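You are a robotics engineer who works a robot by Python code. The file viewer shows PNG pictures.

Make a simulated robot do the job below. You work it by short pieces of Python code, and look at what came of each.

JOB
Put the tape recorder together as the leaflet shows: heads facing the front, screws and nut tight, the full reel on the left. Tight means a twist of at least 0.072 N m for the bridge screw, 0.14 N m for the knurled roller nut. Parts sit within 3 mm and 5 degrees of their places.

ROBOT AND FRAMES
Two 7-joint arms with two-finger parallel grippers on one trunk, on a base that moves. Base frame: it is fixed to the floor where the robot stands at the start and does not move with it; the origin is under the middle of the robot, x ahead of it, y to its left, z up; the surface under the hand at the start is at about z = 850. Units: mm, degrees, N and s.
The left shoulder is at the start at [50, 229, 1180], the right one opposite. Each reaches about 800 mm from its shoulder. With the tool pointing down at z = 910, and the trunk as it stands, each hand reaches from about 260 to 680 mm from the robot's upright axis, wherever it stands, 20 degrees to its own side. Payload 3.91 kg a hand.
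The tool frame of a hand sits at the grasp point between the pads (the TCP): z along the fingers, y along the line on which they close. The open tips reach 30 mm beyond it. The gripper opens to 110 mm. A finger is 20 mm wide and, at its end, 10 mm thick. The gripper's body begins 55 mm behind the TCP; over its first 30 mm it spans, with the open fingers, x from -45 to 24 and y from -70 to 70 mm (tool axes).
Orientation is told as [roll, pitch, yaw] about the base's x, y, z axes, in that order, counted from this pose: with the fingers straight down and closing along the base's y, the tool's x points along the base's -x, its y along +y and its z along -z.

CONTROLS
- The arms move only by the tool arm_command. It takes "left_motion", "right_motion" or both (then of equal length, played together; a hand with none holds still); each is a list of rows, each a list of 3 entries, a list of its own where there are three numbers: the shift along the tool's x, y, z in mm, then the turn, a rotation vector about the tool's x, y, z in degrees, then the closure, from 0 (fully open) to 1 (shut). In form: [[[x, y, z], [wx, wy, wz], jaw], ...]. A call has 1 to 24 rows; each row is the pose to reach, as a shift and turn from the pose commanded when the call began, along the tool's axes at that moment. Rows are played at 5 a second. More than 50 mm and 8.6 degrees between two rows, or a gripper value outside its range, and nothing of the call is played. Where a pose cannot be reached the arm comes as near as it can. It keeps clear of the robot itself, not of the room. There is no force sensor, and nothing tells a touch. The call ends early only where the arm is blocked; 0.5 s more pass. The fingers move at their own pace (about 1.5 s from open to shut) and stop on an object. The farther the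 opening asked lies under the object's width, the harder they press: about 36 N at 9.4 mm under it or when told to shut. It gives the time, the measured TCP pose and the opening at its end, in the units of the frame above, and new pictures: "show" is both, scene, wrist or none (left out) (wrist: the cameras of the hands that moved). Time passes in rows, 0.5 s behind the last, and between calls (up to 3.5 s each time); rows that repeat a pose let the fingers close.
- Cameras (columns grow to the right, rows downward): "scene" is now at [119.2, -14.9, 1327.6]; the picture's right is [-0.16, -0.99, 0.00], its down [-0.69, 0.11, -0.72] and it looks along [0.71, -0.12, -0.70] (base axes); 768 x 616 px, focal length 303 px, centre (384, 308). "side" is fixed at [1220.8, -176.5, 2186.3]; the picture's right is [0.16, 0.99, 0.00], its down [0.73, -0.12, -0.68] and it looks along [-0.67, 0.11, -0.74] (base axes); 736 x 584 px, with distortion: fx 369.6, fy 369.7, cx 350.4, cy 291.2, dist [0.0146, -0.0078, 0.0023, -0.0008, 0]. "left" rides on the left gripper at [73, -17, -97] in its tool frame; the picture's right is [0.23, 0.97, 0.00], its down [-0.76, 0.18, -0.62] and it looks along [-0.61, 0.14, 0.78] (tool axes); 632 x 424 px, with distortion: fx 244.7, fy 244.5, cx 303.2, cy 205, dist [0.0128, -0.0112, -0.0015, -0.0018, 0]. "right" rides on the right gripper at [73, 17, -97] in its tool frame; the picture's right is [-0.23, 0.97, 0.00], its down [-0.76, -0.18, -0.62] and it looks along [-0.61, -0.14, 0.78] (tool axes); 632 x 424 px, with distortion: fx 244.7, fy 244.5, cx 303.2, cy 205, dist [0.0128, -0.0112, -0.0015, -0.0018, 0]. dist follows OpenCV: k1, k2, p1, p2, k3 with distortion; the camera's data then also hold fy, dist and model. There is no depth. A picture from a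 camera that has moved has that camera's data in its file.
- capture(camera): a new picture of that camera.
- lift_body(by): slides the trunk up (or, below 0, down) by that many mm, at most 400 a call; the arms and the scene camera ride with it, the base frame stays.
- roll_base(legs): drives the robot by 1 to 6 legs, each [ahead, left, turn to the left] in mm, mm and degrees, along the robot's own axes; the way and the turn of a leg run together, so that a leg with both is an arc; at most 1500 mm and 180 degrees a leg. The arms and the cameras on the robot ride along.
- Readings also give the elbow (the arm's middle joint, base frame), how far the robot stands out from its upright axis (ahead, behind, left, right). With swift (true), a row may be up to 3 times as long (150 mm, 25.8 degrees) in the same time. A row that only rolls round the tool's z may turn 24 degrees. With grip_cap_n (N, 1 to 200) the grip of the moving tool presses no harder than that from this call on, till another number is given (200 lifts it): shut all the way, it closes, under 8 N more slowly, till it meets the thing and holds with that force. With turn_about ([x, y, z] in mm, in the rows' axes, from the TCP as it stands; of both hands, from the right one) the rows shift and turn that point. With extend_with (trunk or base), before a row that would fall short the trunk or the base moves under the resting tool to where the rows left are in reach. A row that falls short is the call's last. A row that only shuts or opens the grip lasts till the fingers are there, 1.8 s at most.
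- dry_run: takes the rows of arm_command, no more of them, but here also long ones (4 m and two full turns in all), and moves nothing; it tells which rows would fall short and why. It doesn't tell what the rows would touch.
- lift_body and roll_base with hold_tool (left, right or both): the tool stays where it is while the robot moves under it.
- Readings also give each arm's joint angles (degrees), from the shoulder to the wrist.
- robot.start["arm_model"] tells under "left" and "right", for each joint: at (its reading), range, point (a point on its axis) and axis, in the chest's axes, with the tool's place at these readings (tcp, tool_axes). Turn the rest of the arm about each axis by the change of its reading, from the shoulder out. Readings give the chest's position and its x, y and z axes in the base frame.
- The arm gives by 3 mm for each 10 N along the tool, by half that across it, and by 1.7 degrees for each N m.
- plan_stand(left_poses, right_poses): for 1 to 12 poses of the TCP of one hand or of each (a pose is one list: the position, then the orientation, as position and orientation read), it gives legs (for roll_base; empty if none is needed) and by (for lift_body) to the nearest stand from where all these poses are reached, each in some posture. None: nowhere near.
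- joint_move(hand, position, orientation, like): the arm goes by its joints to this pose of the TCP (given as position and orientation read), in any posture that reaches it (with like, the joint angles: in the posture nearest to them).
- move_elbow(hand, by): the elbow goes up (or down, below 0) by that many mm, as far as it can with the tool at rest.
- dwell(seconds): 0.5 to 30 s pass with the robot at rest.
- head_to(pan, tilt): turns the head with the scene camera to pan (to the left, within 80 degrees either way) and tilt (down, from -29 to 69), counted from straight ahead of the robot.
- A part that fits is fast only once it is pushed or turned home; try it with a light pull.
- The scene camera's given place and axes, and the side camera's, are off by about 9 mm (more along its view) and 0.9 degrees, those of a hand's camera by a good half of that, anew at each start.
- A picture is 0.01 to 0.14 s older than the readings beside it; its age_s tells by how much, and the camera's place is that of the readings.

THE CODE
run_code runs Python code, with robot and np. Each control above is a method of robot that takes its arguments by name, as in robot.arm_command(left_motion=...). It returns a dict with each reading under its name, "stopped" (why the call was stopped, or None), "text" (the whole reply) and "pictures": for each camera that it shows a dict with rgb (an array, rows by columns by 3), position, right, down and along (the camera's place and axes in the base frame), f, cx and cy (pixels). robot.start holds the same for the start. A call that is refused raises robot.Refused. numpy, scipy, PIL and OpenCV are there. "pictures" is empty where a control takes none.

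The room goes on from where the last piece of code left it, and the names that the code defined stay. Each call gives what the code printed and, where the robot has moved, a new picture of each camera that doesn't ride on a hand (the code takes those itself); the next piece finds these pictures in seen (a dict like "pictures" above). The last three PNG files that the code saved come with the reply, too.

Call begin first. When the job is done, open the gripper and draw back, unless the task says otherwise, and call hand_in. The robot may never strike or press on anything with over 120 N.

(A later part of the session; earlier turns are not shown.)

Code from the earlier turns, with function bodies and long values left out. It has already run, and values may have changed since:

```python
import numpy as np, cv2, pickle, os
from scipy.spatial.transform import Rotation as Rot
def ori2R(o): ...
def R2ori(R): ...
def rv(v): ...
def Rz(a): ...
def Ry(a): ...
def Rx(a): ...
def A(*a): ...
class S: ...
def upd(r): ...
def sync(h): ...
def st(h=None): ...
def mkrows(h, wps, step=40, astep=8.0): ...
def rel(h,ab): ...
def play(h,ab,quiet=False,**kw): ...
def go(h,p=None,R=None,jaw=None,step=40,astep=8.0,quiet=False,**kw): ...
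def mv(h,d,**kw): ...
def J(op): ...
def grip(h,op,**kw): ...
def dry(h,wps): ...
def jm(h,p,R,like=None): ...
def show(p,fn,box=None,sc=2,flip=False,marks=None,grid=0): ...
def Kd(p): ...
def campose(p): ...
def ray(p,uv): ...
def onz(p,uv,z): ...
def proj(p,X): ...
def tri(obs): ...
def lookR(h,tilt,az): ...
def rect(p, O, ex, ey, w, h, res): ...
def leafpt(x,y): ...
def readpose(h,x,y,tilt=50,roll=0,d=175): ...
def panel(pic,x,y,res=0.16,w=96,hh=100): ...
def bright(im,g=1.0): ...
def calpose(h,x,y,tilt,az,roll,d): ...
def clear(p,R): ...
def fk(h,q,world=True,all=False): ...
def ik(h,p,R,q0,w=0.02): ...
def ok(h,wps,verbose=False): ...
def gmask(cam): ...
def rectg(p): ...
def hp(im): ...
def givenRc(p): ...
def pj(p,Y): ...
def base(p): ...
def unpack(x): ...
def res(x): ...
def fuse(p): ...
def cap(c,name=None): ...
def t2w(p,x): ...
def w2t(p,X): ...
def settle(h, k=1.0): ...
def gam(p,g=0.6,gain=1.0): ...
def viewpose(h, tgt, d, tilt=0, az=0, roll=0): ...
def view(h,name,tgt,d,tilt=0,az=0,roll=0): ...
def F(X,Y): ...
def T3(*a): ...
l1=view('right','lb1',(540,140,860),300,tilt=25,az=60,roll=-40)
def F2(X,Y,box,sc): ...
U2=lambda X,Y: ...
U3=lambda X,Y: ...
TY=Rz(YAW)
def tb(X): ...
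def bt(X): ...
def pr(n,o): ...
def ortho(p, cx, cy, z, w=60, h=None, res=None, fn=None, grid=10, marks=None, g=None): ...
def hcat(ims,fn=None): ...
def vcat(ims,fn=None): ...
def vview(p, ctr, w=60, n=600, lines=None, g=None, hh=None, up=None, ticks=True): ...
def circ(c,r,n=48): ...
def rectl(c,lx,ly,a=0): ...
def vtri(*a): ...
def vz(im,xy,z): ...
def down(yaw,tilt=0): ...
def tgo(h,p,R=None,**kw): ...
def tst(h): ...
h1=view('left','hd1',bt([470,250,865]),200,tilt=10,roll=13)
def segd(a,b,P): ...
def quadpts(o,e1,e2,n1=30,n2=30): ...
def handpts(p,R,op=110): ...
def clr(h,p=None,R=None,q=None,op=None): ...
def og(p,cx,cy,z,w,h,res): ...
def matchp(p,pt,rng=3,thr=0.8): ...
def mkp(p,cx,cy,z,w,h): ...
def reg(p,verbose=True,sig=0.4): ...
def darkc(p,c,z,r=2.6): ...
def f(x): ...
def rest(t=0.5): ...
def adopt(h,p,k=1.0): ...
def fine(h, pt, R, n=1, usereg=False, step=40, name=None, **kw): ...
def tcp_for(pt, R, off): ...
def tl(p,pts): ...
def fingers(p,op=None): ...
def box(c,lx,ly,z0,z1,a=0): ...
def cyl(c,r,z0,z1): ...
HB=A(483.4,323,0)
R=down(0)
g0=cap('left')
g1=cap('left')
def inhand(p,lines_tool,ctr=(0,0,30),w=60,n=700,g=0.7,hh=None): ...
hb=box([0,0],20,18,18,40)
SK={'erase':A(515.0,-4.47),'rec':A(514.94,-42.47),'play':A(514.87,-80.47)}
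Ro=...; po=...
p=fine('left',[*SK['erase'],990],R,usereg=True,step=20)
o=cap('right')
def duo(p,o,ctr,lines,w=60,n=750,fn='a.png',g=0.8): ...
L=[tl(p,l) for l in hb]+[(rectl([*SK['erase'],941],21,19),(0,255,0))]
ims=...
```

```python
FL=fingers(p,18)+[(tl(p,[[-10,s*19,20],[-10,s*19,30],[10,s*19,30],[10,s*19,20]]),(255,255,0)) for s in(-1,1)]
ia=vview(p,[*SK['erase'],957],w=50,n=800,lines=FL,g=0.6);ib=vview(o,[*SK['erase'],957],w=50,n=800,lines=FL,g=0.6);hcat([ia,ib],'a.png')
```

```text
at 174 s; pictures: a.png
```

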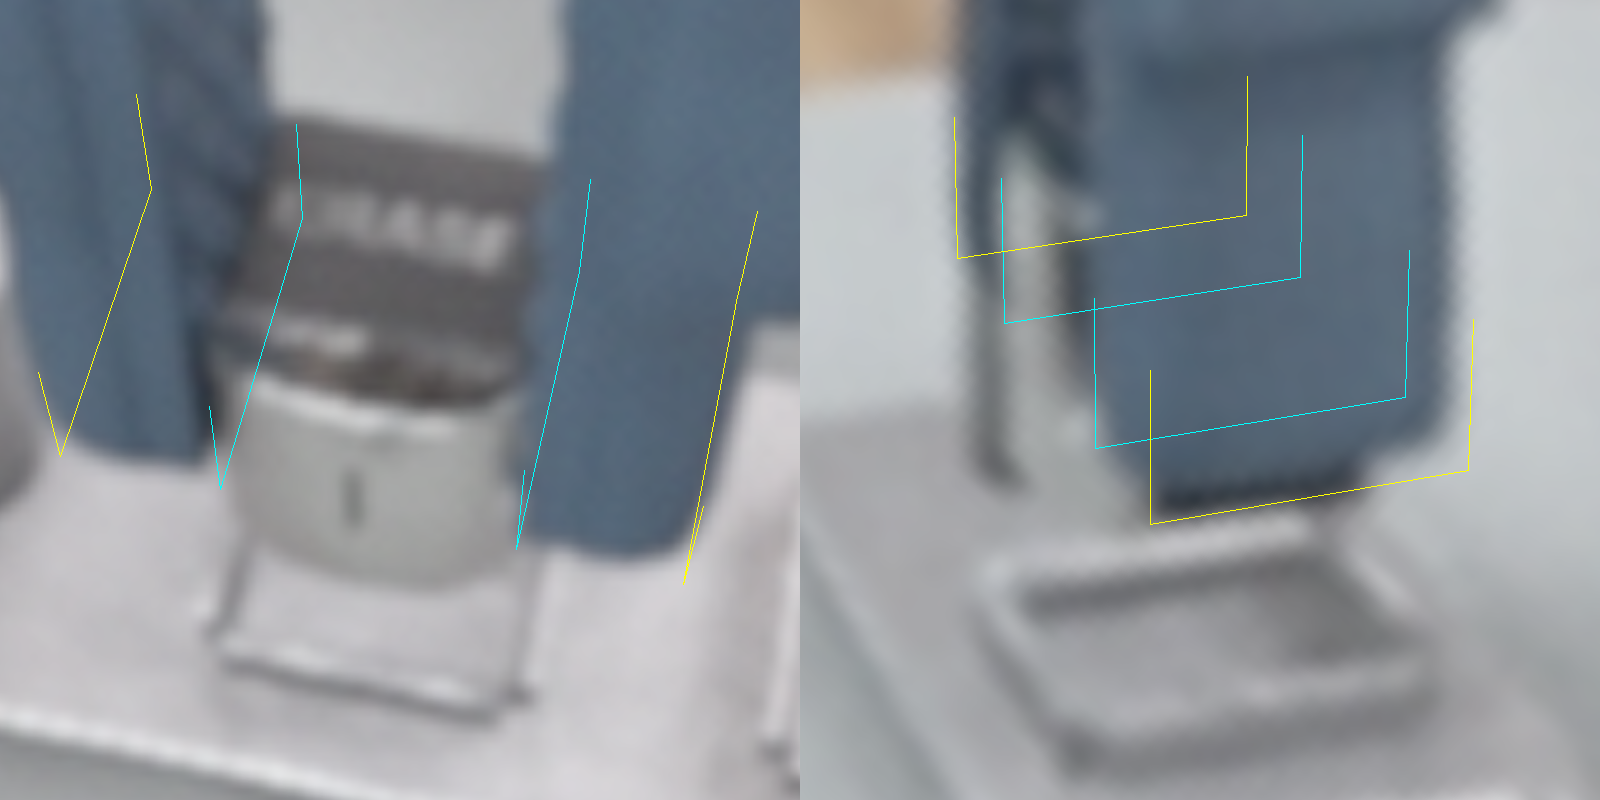

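```python
def onplane(pic,uv,P0,nrm):
    o_,v=ray(pic,uv);return o_+v*((P0-o_)@nrm)/(v@nrm)
def toolplane(im,xy,p,axis,val):
    e=np.zeros(3);e[axis]=1
    return w2t(p,onplane(im.pic,im.uv(*xy),t2w(p,e*val),p['tR'][:,axis]))
print('back bottom',toolplane(ib,(570,490),p,1,-9),'black/shiny bottom',toolplane(ib,(350,520),p,1,-9))
print('far shiny top',toolplane(ib,(212,125),p,1,7))
for z in(14,16,18): print(z,'top back edge',toolplane(ia,(410,138),p,2,z),'top front',toolplane(ia,(385,432),p,2,z))
for z in(36,38,40): print(z,'bottom front',toolplane(ia,(365,587),p,2,z))
print(tb(p['tp']),tb(o['tp']))
```

```text
back bottom [-7.82 -9.   36.  ] black/shiny bottom [ 6.54 -9.   35.51]
far shiny top [ 9.9   7.   15.54]
14 top back edge [-6.31  1.19 14.  ] top front [12.59 -1.74 14.  ]
16 top back edge [-7.73  1.5  16.  ] top front [11.51 -1.48 16.  ]
18 top back edge [-9.16  1.81 18.  ] top front [10.44 -1.22 18.  ]
36 bottom front [11.61 -0.16 36.  ]
38 bottom front [10.7   0.08 38.  ]
40 bottom front [ 9.79  0.31 40.  ]
[515.11  -4.8  989.95] [ 490.42 -151.26 1060.58]
at 174 s; pictures: none, as the robot has not moved
```

```python
hb=box([1.8,0],19.6,18,16,36)
def step(h,pt,R,ctr,lines_tool,extra,fn,step=4,w=55,other=None):
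    tgo(h,pt,R,step=step,quiet=True);rest()
    p=cap(h);x=reg(p,False);oh=other or ('right' if h=='left' else 'left');o=cap(oh);reg(o,False)
    print('at',tb(p['tp']),'err',tb(p['tp'])-np.array(pt),'ang',Rot.from_matrix(p['tR']@R.T).as_rotvec(degrees=True),'op',S.op[h],'reg' if x is not None else '')
    im=duo(p,o,ctr,[tl(p,l) for l in lines_tool]+extra,w=w,fn=fn)
    return p,o
G=(0,255,0)
ex_=[(rectl([*SK['erase'],941],21,19),G)]
p,o=step('left',[516.7,-4.3,979],R,[*SK['erase'],948],hb,ex_,'a.png')
p,o=step('left',[516.7,-4.3,972],R,[*SK['erase'],948],hb,ex_,'b.png',step=2)
```

```text
at [516.15  -4.43 979.34] err [-0.55 -0.13  0.34] ang [ 0.05  0.19 -0.03] op 17.3 reg
at [516.31  -4.57 974.73] err [-0.39 -0.27  2.73] ang [ 0.05  0.12 -0.03] op 17.3 reg
at 177 s; pictures: scene, side, a.png, b.png
```

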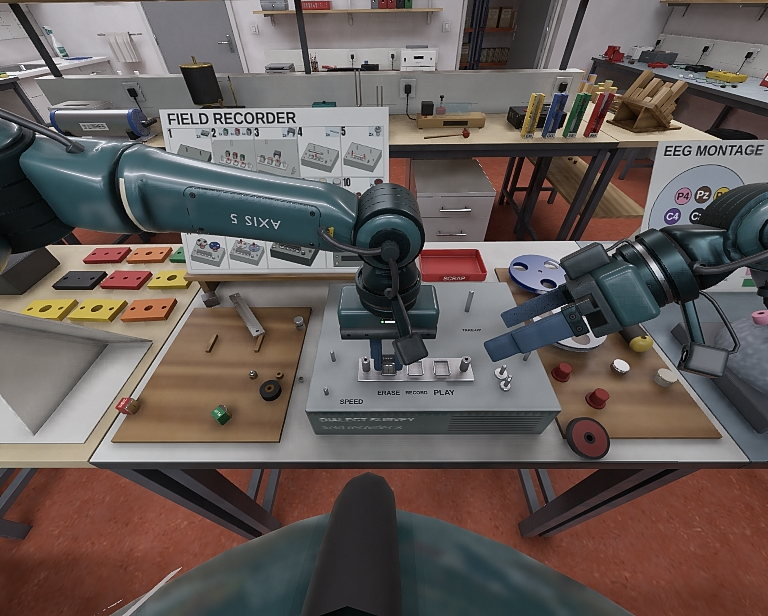

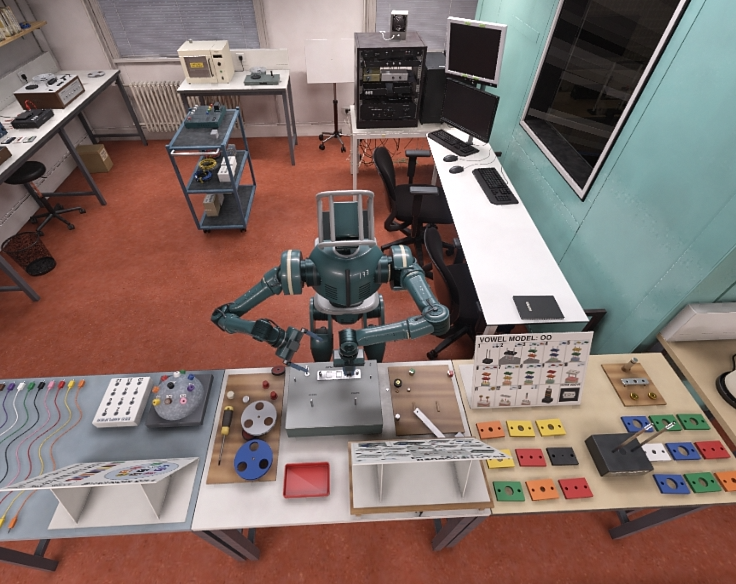

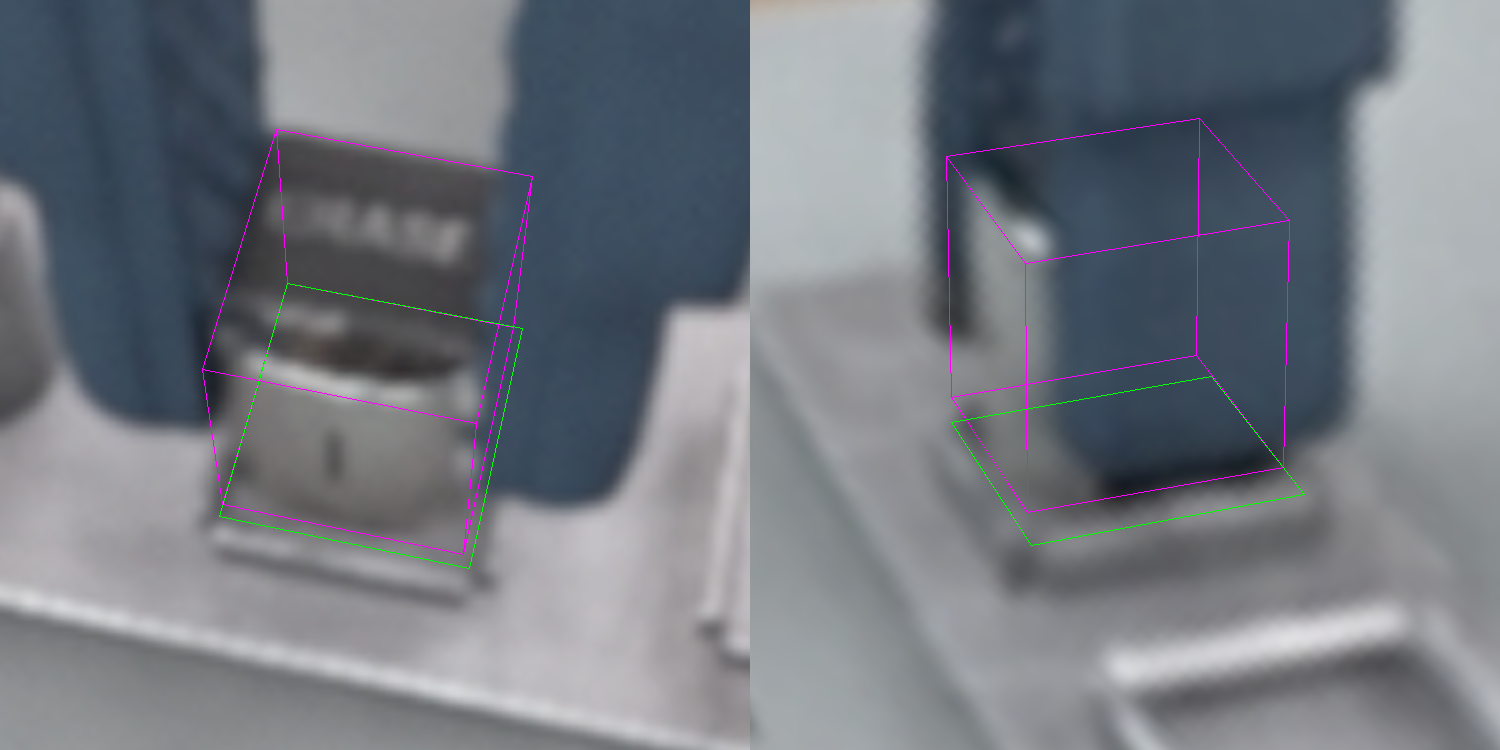

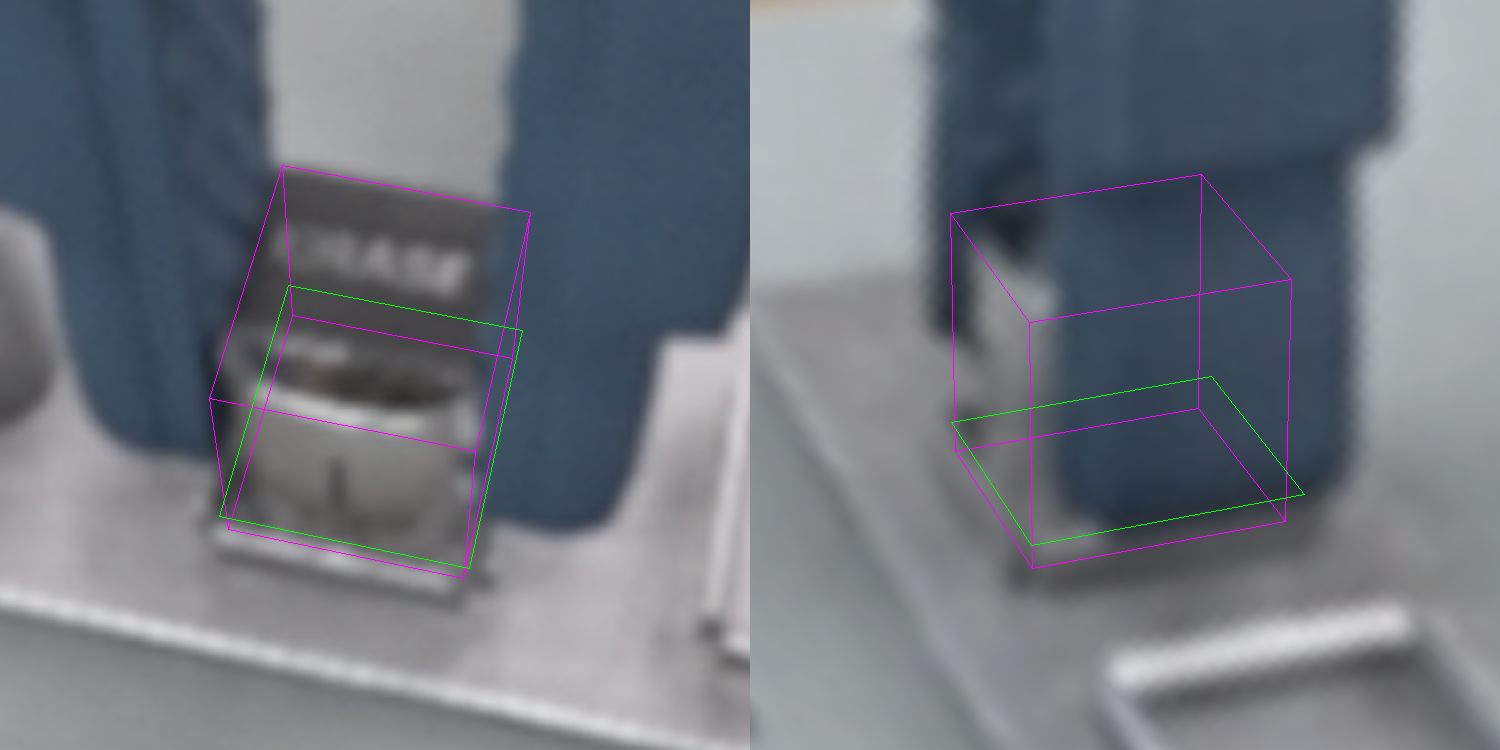

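```python
tgo('left',[516.7,-4.3,973.5],R,quiet=True)
grip('left',26,quiet=True)
tgo('left',[516.7,-4.3,1010],R,step=12,quiet=True);rest()
p=cap('left');reg(p);o=cap('right');reg(o)
duo(p,o,[*SK['erase'],948],box(SK['erase'],20,18,936.5,958.5),w=55)
```

```text
reg ['ERASE', 'RECORD', 'PLAY', 'SPEED', 'SUPPLY', 'TAKEUP'] shift [ 0.75 -0.67  0.24] px 0.09
reg ['ERASE', 'RECORD', 'PLAY', 'SPEED', 'SUPPLY', 'TAKEUP'] shift [-0.3   0.37 -0.45] px 0.28
at 180 s; pictures: scene, side, a.png
```

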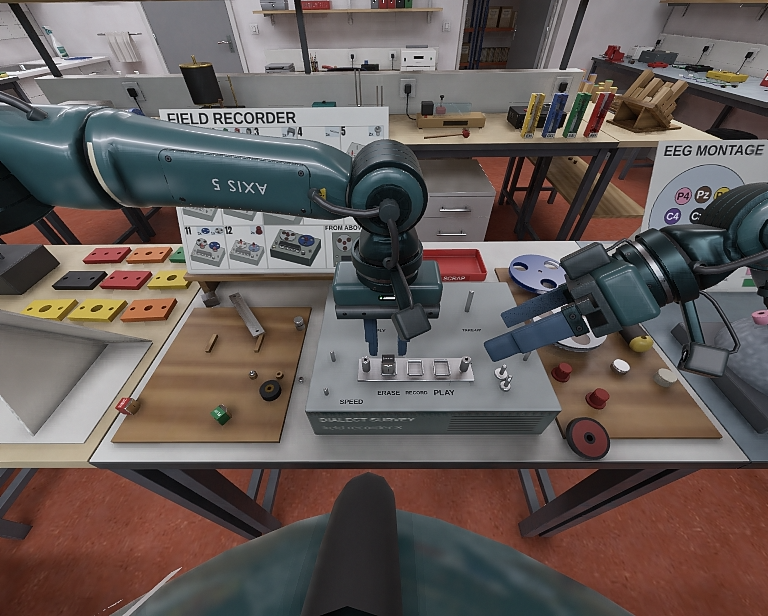

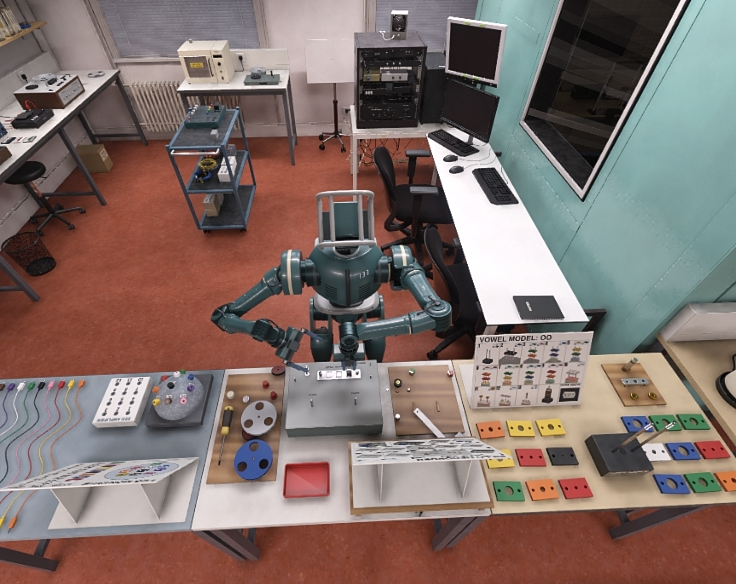

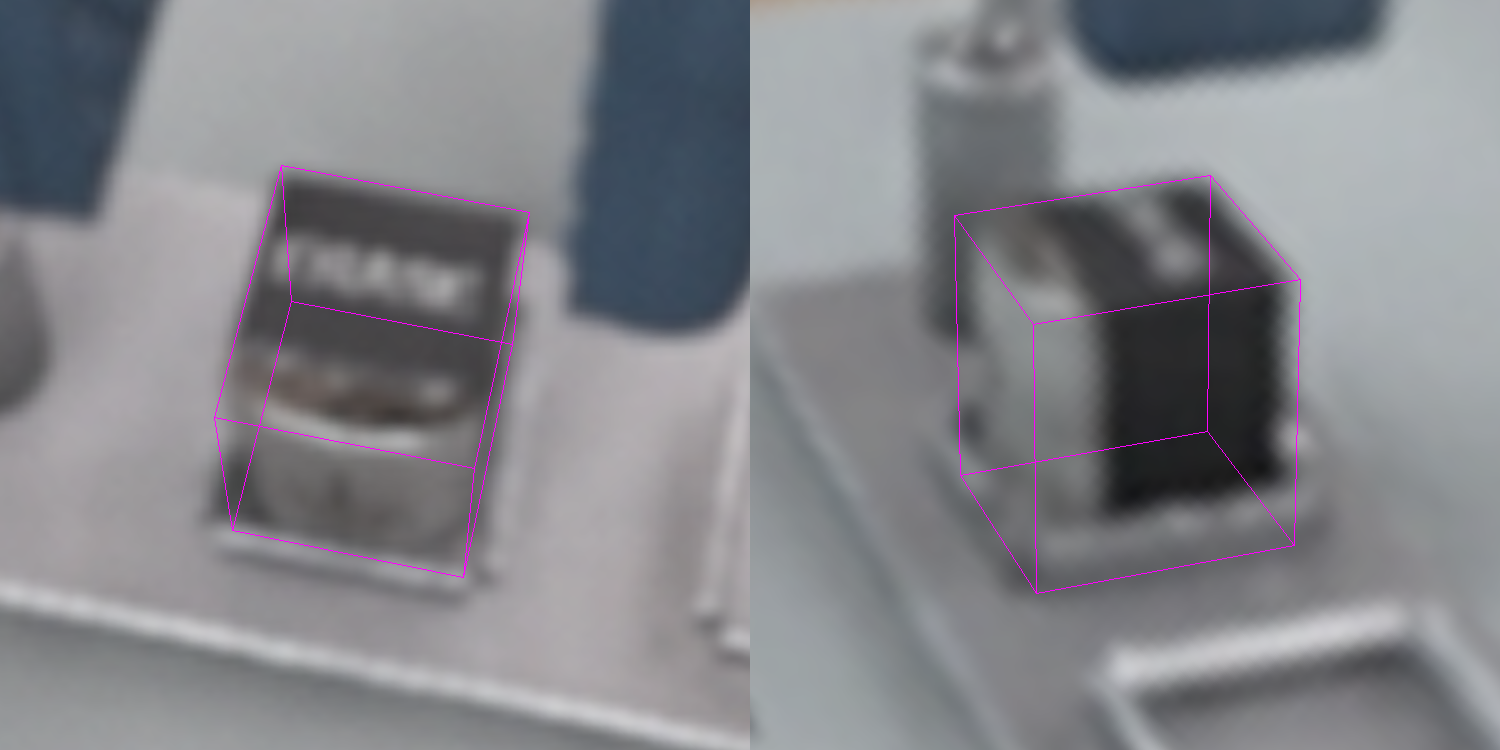

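```python
grip('left',0,quiet=True)
p=fine('left',[515,-4.5,995],R,usereg=True)
for z in(990,987,984,982):
    tgo('left',[515,-4.5,z],R,step=3,quiet=True);rest();p=cap('left');x=reg(p,False);print(z,tb(p['tp']),x is not None)
tgo('left',[515,-4.5,1012],R,step=12,quiet=True,jaw=J(30));rest()
p=cap('left');reg(p);o=cap('right');reg(o)
duo(p,o,[*SK['erase'],948],box(SK['erase'],20,18,936.5,958.5),w=55)
```

```text
fine err [-0.13 -0.46  0.55] [-0.1   0.17 -0.06] reg
 fine err [0.11 0.74 0.59] [ 0.11 -0.18 -0.  ] reg
990 [514.48  -3.64 989.68] True
987 [514.53  -3.57 988.48] True
984 [514.54  -3.56 988.48] True
982 [514.54  -3.53 988.46] True
reg ['ERASE', 'RECORD', 'PLAY', 'SPEED', 'SUPPLY', 'TAKEUP'] shift [ 1.01  0.59 -0.59] px 0.11
reg ['ERASE', 'RECORD', 'PLAY', 'SPEED', 'TAKEUP'] shift [-0.1   0.85  0.16] px 0.16
at 189 s; pictures: scene, side, a.png
```

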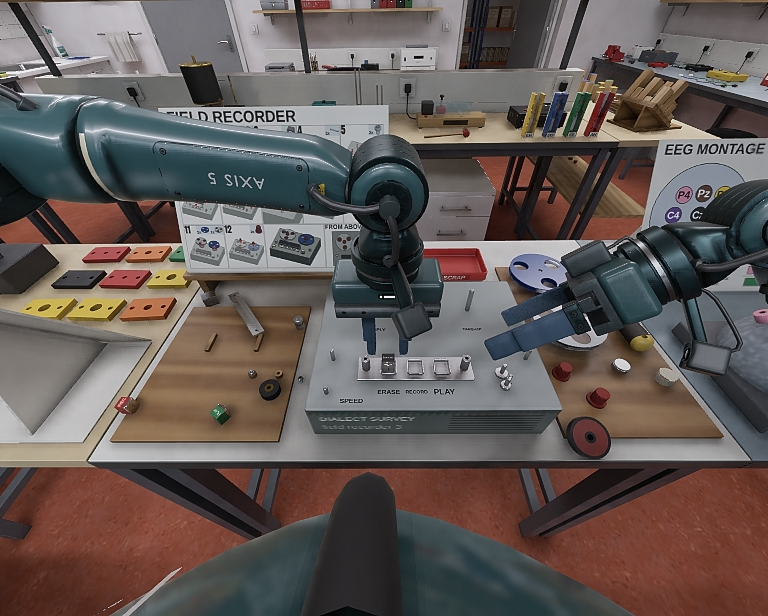

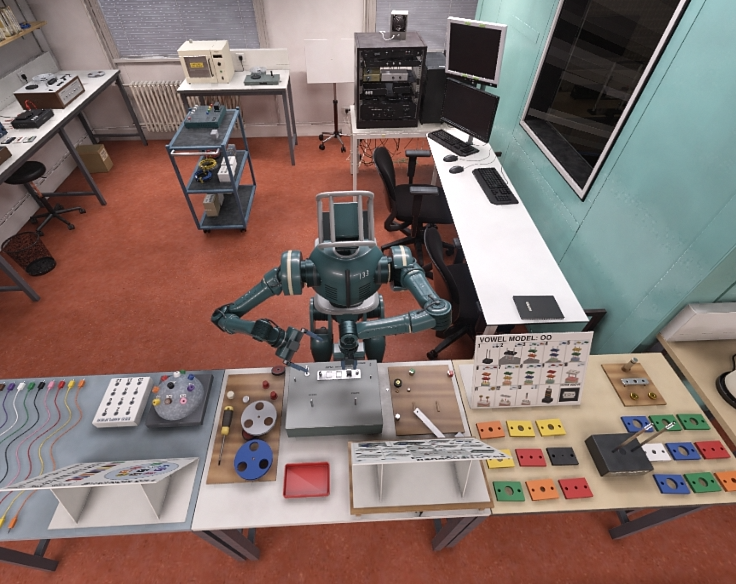

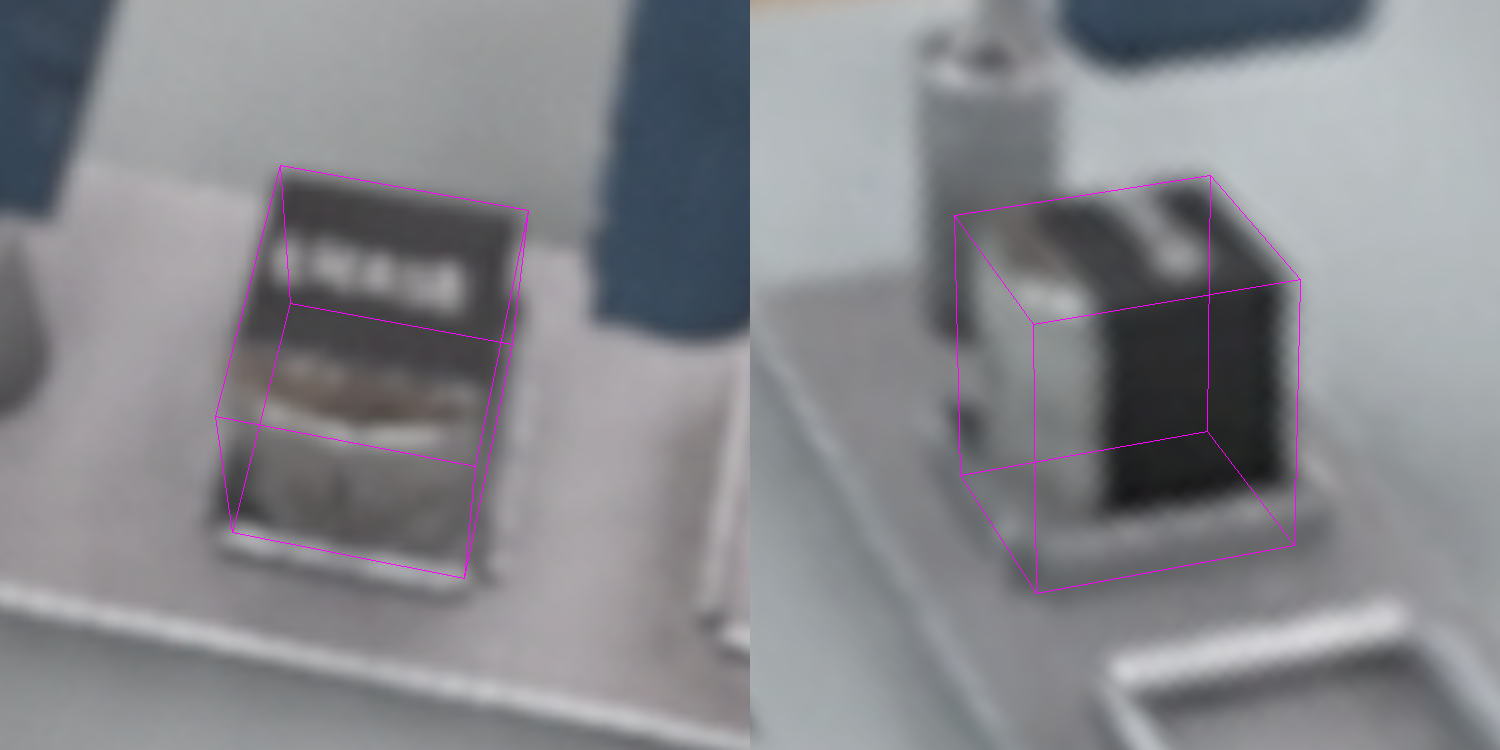

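```python
HR=A(493.7,404.3,0);Rr=down(87,25)
def headgrasp(c,psi,R,z=869.5,back=3):
    tip=A(c[0],c[1],z)+Rz(psi)@A(back,0,0)
    return tcp_for(tip,R,[0,0,30])
pg=headgrasp(HR,87,Rr);ph=pg+A(0,0,24)
print(pg,clr('left',bt(pg),Rr,op=30),clr('left',bt(ph),Rr,op=30))
tgo('left',[500,120,1050],down(30),quiet=True)
tgo('left',[495,270,1000],Rr,quiet=True);tst('left');print(clr('left'))
tgo('left',[495,340,935],Rr,quiet=True);tst('left');print(clr('left'),clr('left',bt(pg),Rr,op=30),clr('left',bt(ph),Rr,op=30))
```

```text
[493.19 394.63 896.69] {'vowel': (32, 42)} {'vowel': (33, 44)}
left table p [ 494.46  272.26 1000.8 ] aim [ 495.  270. 1000.] yaw 87.3 rp [ -0.5 -25.4] op 30.0 q [ 116   50 -118  128  -91   97  -20] elb [ 381.  459. 1253.]
{}
left table p [494.38 341.19 936.9 ] aim [495. 340. 935.] yaw 87.1 rp [ -0.4 -25.2] op 30.0 q [ 110   62 -126  127 -106   92  -29] elb [ 339.  499. 1215.]
{'vowel': (51, 92)} {'vowel': (29, 42)} {'vowel': (32, 44)}
at 193 s; pictures: scene, side
```

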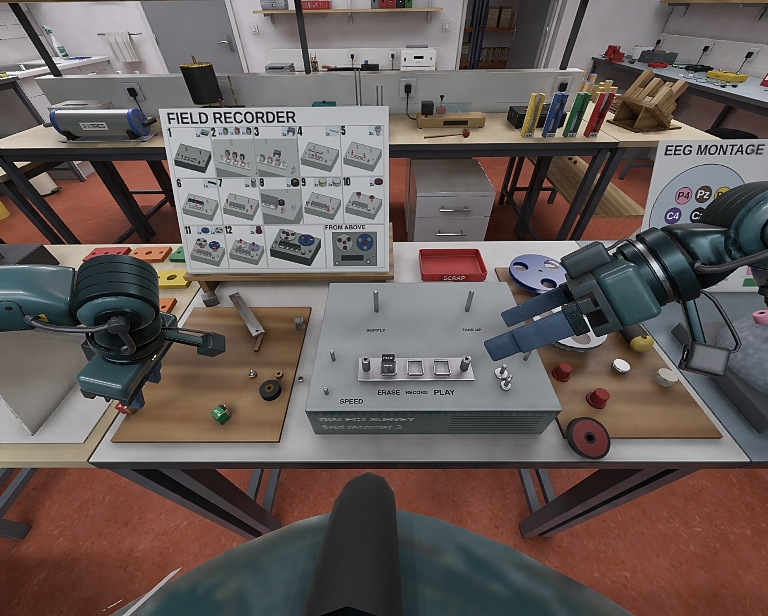

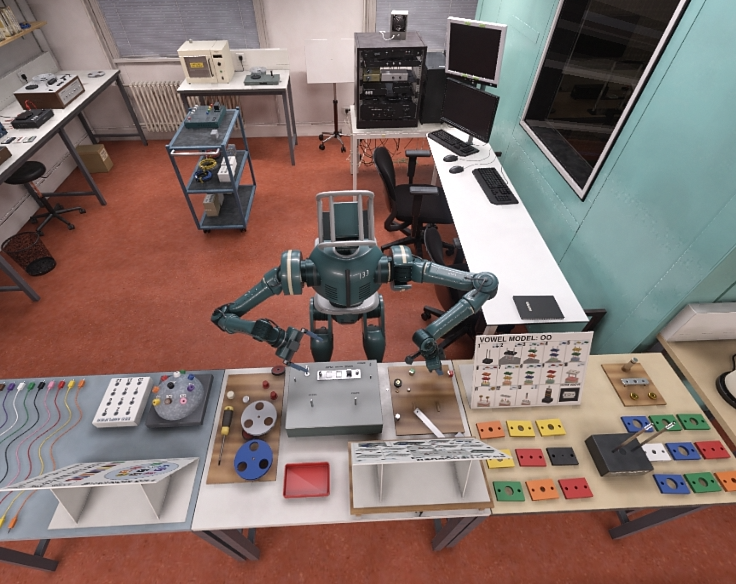

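```python
p=fine('left',ph-tb(Rr[:,2])*3,Rr,step=20);tst('left');print(clr('left'))
hcat([vview(p,[HR[0],HR[1],875],w=80,n=800,lines=box(HR,19.6,18,857,879,87)+fingers(p),g=0.7),ortho(p,HR[0],HR[1],879,w=50,res=0.0625,grid=5,marks=[rectl(HR,19.6,18,87)],g=0.7)],'a.png')
```

```text
fine err [-0.12  0.77  1.86] [ 0.23 -0.35 -0.03] 
 fine err [-0.75  0.03  1.2 ] [ 0.23 -0.31 -0.09] 
left table p [491.91 392.98 924.9 ] aim [493.13 393.37 923.41] yaw 87.2 rp [ -0.3 -25.3] op 30.0 q [ 107   72 -124  125 -113   91  -39] elb [ 292.  525. 1190.]
{'vowel': (35, 45)}
at 196 s; pictures: scene, side, a.png
```

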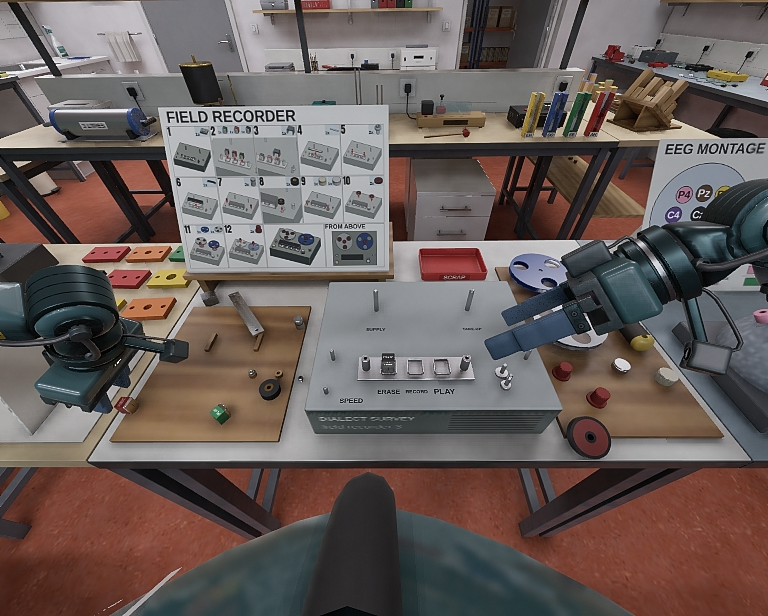

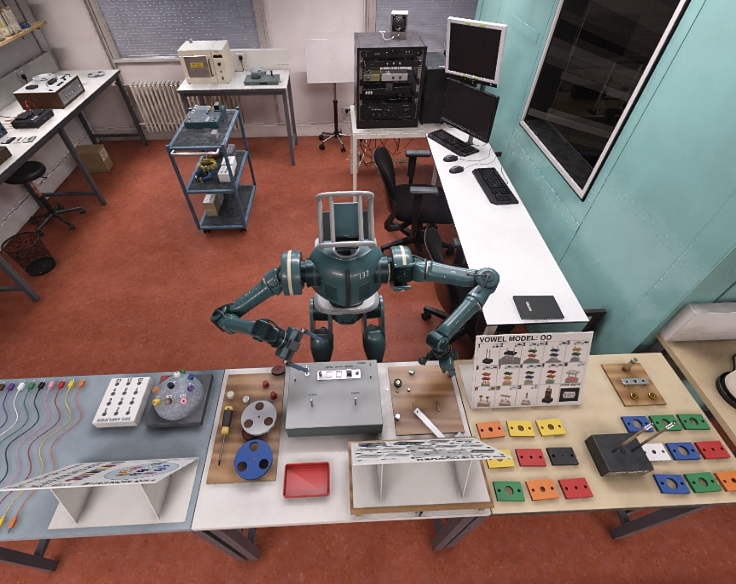

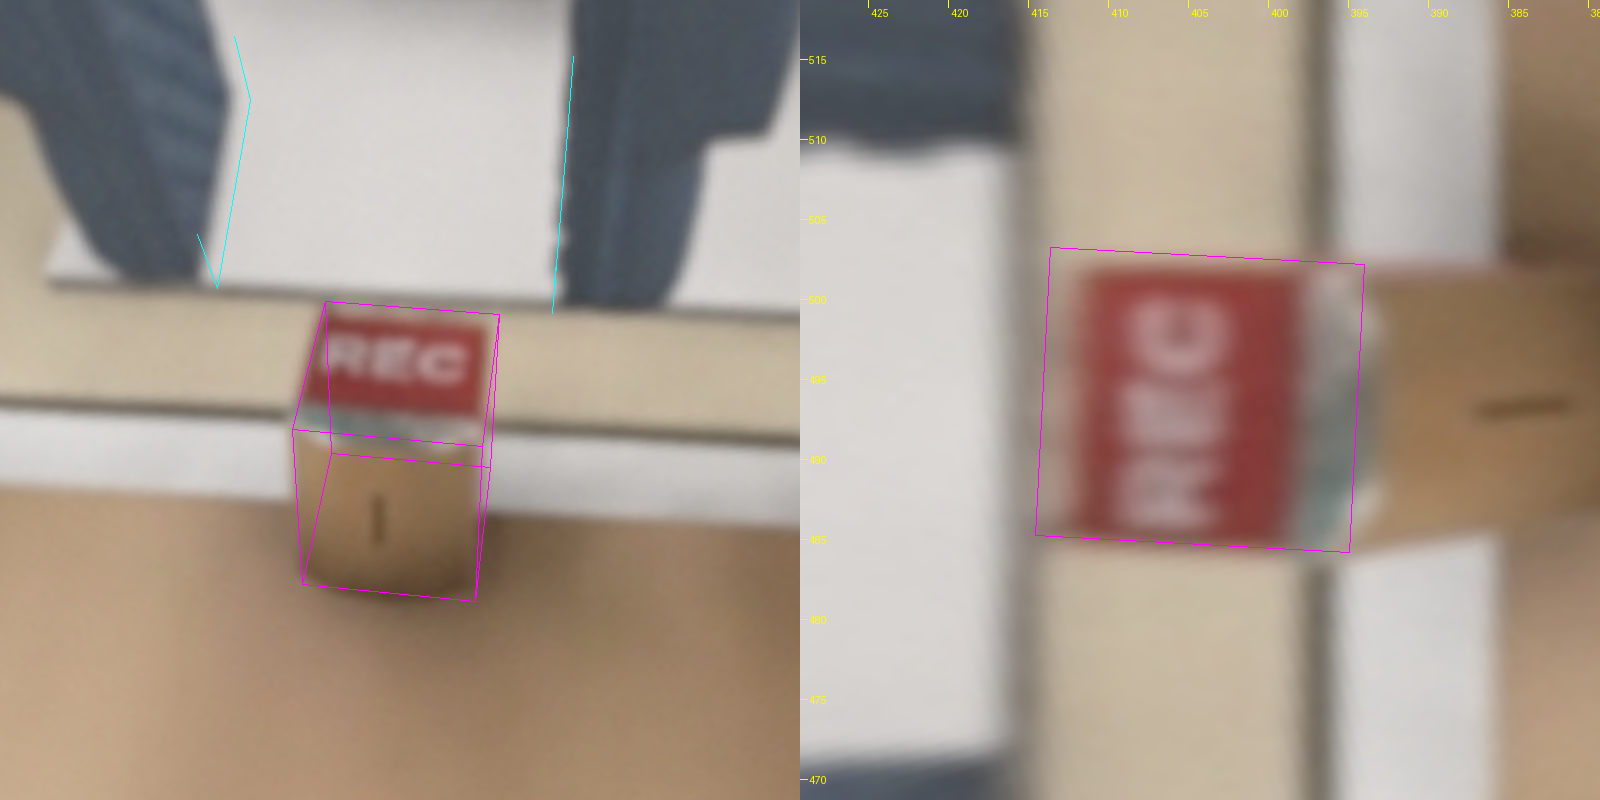

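```python
adopt('left',p,0.6)
HR=A(493.3,403.3,0);Rr=down(88,25);pg=headgrasp(HR,88,Rr,z=869)
tgo('left',pg,Rr,step=8,quiet=True)
grip('left',0,grip_cap_n=20,quiet=True);rest();g0=cap('left');tst('left')
# head model in the tool frame, from where it stood
hbw=box(HR,19.6,18,856,878,88);hb=[w2t(g0,l@TY.T) for l in hbw];hc=w2t(g0,bt([HR[0],HR[1],856]));print(hc)
tgo('left',pg+A(0,-8,30),Rr,step=10,quiet=True);tgo('left',[495,270,1030],Rr,quiet=True)
R=down(0,25)
tgo('left',[480,120,1045],down(30,25),quiet=True)
pt=tcp_for([*SK['rec'],952],R,hc);print(pt)
tgo('right',tb(S.cp['right'])+A(0,-38,0),quiet=True)
tgo('left',pt+A(0,0,50),R,quiet=True)
p=fine('left',pt,R,usereg=True,step=15);tst('left')
o=cap('right');reg(o)
ex_=[(rectl([*SK['rec'],941],21,19),G)]
duo(p,o,[*SK['rec'],953],[tl(p,l) for l in hb]+ex_)
```

```text
left table p [493.45 394.39 895.6 ] aim [492.96 393.63 896.19] yaw 87.9 rp [  0.3 -24.8] op 17.4 q [ 101   71 -123  122 -115   88  -38] elb [ 303.  520. 1176.]
[ 7.82 -0.41 40.01]
[505.12 -42.06 991.56]
 fine err [0.79 0.6  1.1 ] [ 0.09  0.28 -0.03] reg
 fine err [ 0.65  0.59 -0.09] [ 0.02 -0.17 -0.04] reg
left table p [505.   -42.37 991.8 ] aim [505.12 -42.06 991.56] yaw -0.0 rp [  0.  -25.1] op 17.4 q [ 104    5 -102  115 -106   83  -68] elb [ 488.  240. 1241.]
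reg ['RECORD', 'PLAY', 'SUPPLY', 'TAKEUP'] shift [ 0.19  0.63 -0.44] px 0.14
at 208 s; pictures: scene, side, a.png
```

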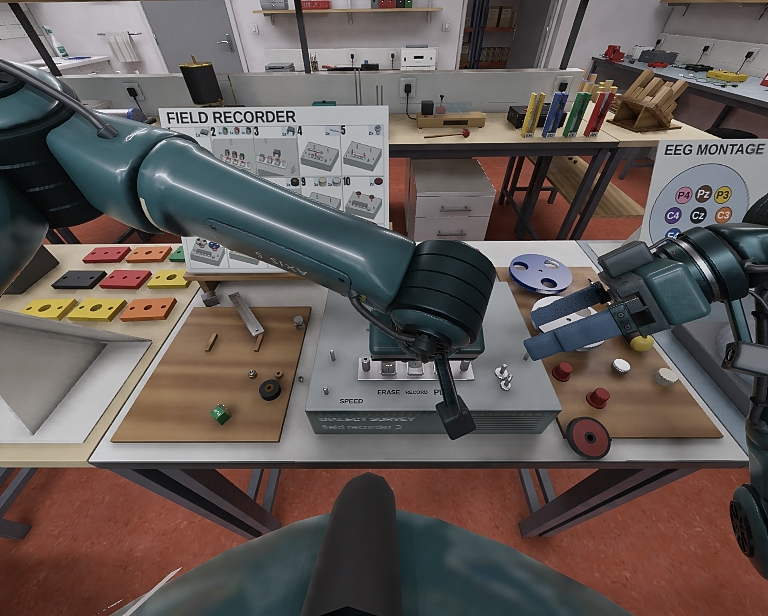

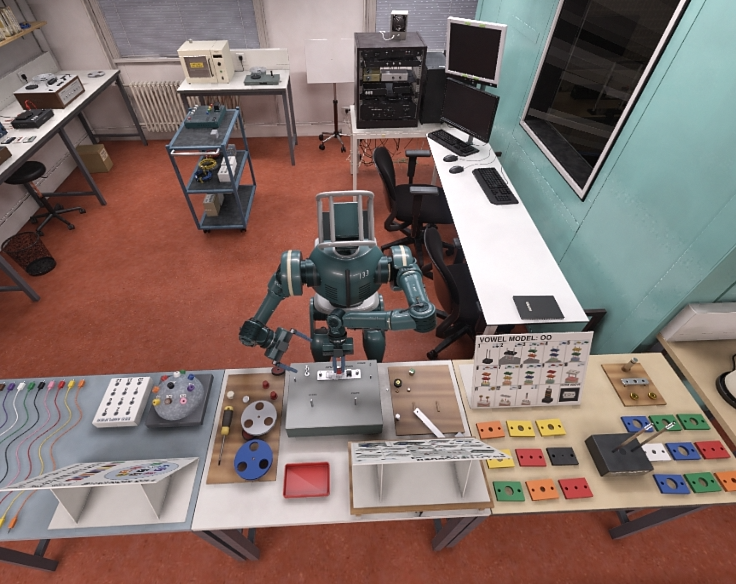

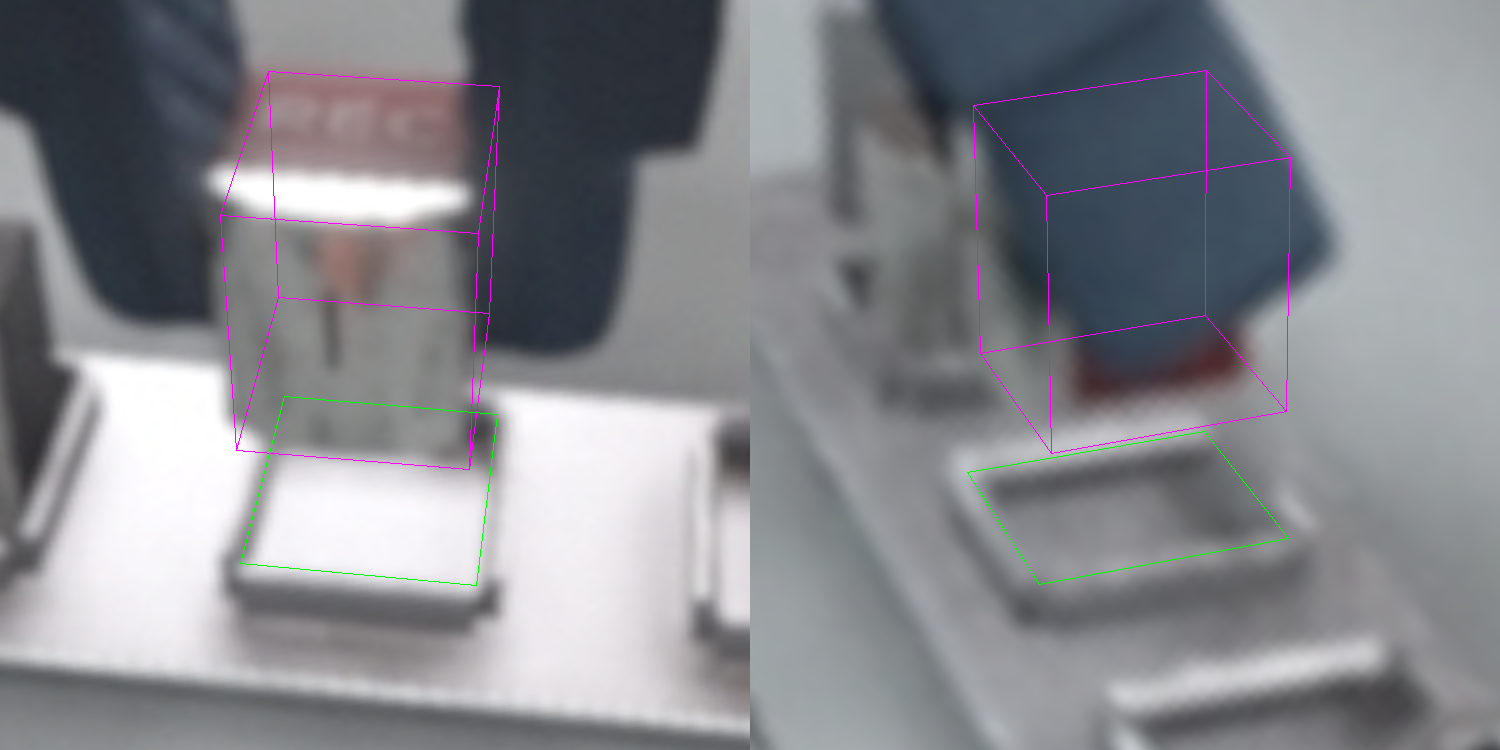

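```python
ia=vview(p,[*SK['rec'],960],w=40,n=800,g=0.7);ib=vview(o,[*SK['rec'],960],w=40,n=800,g=0.6)
hcat([ia,ib],'a.png');print(tb(p['tp']),tb(campose(p)[0]),tb(campose(o)[0]));tst('right')
```

```text
[505.77 -41.47 991.47] [ 401.9   -57.06 1046.56] [ 427.4  -287.2  1089.81]
right table p [ 489.46 -189.25 1060.4 ] aim [ 489.59 -190.86 1060.91] yaw 36.0 rp [ 35.1 -37. ] op 110.2 q [  23   34    8  128  -83  108 -172] elb [ 314. -403.  942.]
at 208 s; pictures: a.png
```

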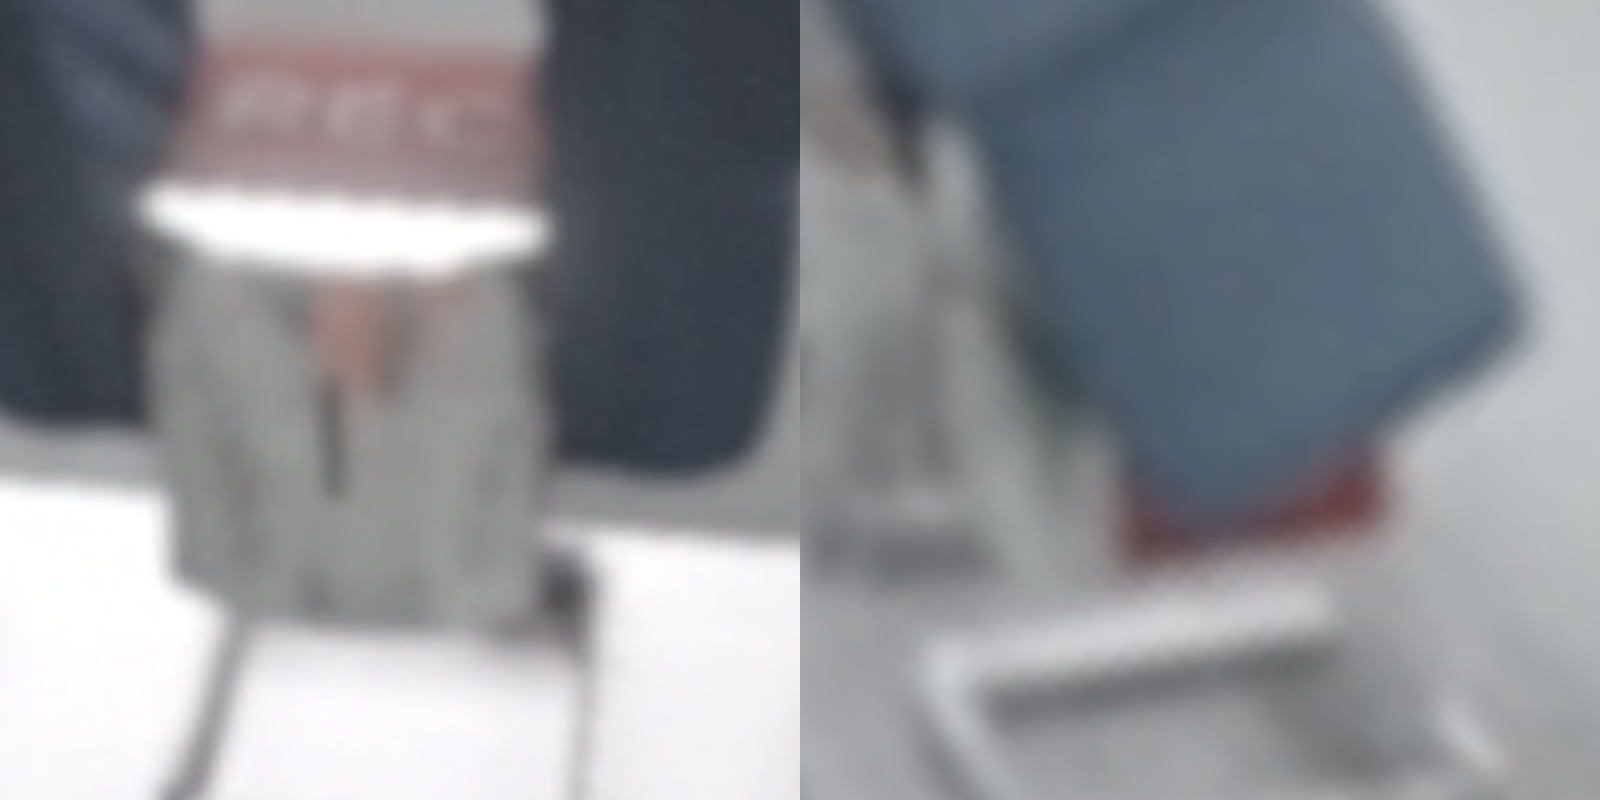

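```python
def tplane(im,xy,axis,val):
    e=np.zeros(3);e[axis]=1
    return tb(onplane(im.pic,im.uv(*xy),bt(e*val),bt(e)))
print('back bottom',tplane(ib,(592,515),1,-50.4),'red/shiny bottom',tplane(ib,(322,568),1,-50.4))
for z in(974,976,978): print(z,'top back',vz(ia,(375,44),z),'red/shiny',vz(ia,(350,193),z),'front',vz(ia,(345,280),z))
for z in(952,954,956): print(z,'bottom front',vz(ia,(350,628),z),'left corner',vz(ia,(172,578),z))
print('model centre bottom',tl(p,hc))
```

```text
back bottom [522.2  -50.4  956.14] red/shiny bottom [508.06 -50.4  955.72]
974 top back [525.76 -39.81 974.  ] red/shiny [512.09 -40.5  974.  ] front [505.08 -41.28 974.  ]
976 top back [522.34 -40.29 976.  ] red/shiny [509.05 -40.96 976.  ] front [502.23 -41.72 976.  ]
978 top back [518.93 -40.76 978.  ] red/shiny [506.01 -41.42 978.  ] front [499.39 -42.15 978.  ]
952 bottom front [506.59 -41.06 952.  ] left corner [509.18 -31.61 952.  ]
954 bottom front [504.37 -41.39 954.  ] left corner [506.91 -32.15 954.  ]
956 bottom front [502.16 -41.73 956.  ] left corner [504.64 -32.68 956.  ]
model centre bottom [515.7  -41.85 951.94]
at 208 s; pictures: none, as the robot has not moved
```

```python
hbw=box([512.3,-41.4],19.8,18,956,976,0);hb=[w2t(p,l@TY.T) for l in hbw];hc=w2t(p,bt([512.3,-41.4,956]))
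adopt('left',p)
p,o=step('left',tcp_for([*SK['rec'],945],R,hc),R,[*SK['rec'],948],hb,ex_,'a.png')
p,o=step('left',tcp_for([*SK['rec'],938],R,hc),R,[*SK['rec'],948],hb,ex_,'b.png',step=2)
print(tl(p,hc))
```

```text
at [508.3  -42.88 980.14] err [-0.21 -0.36 -0.35] ang [ 0.02 -0.13 -0.04] op 17.4 reg
at [508.09 -43.24 974.4 ] err [-0.42 -0.73  0.91] ang [-0.39 -0.21  0.02] op 17.4 reg
[514.68 -43.43 938.94]
at 211 s; pictures: scene, side, a.png, b.png
```

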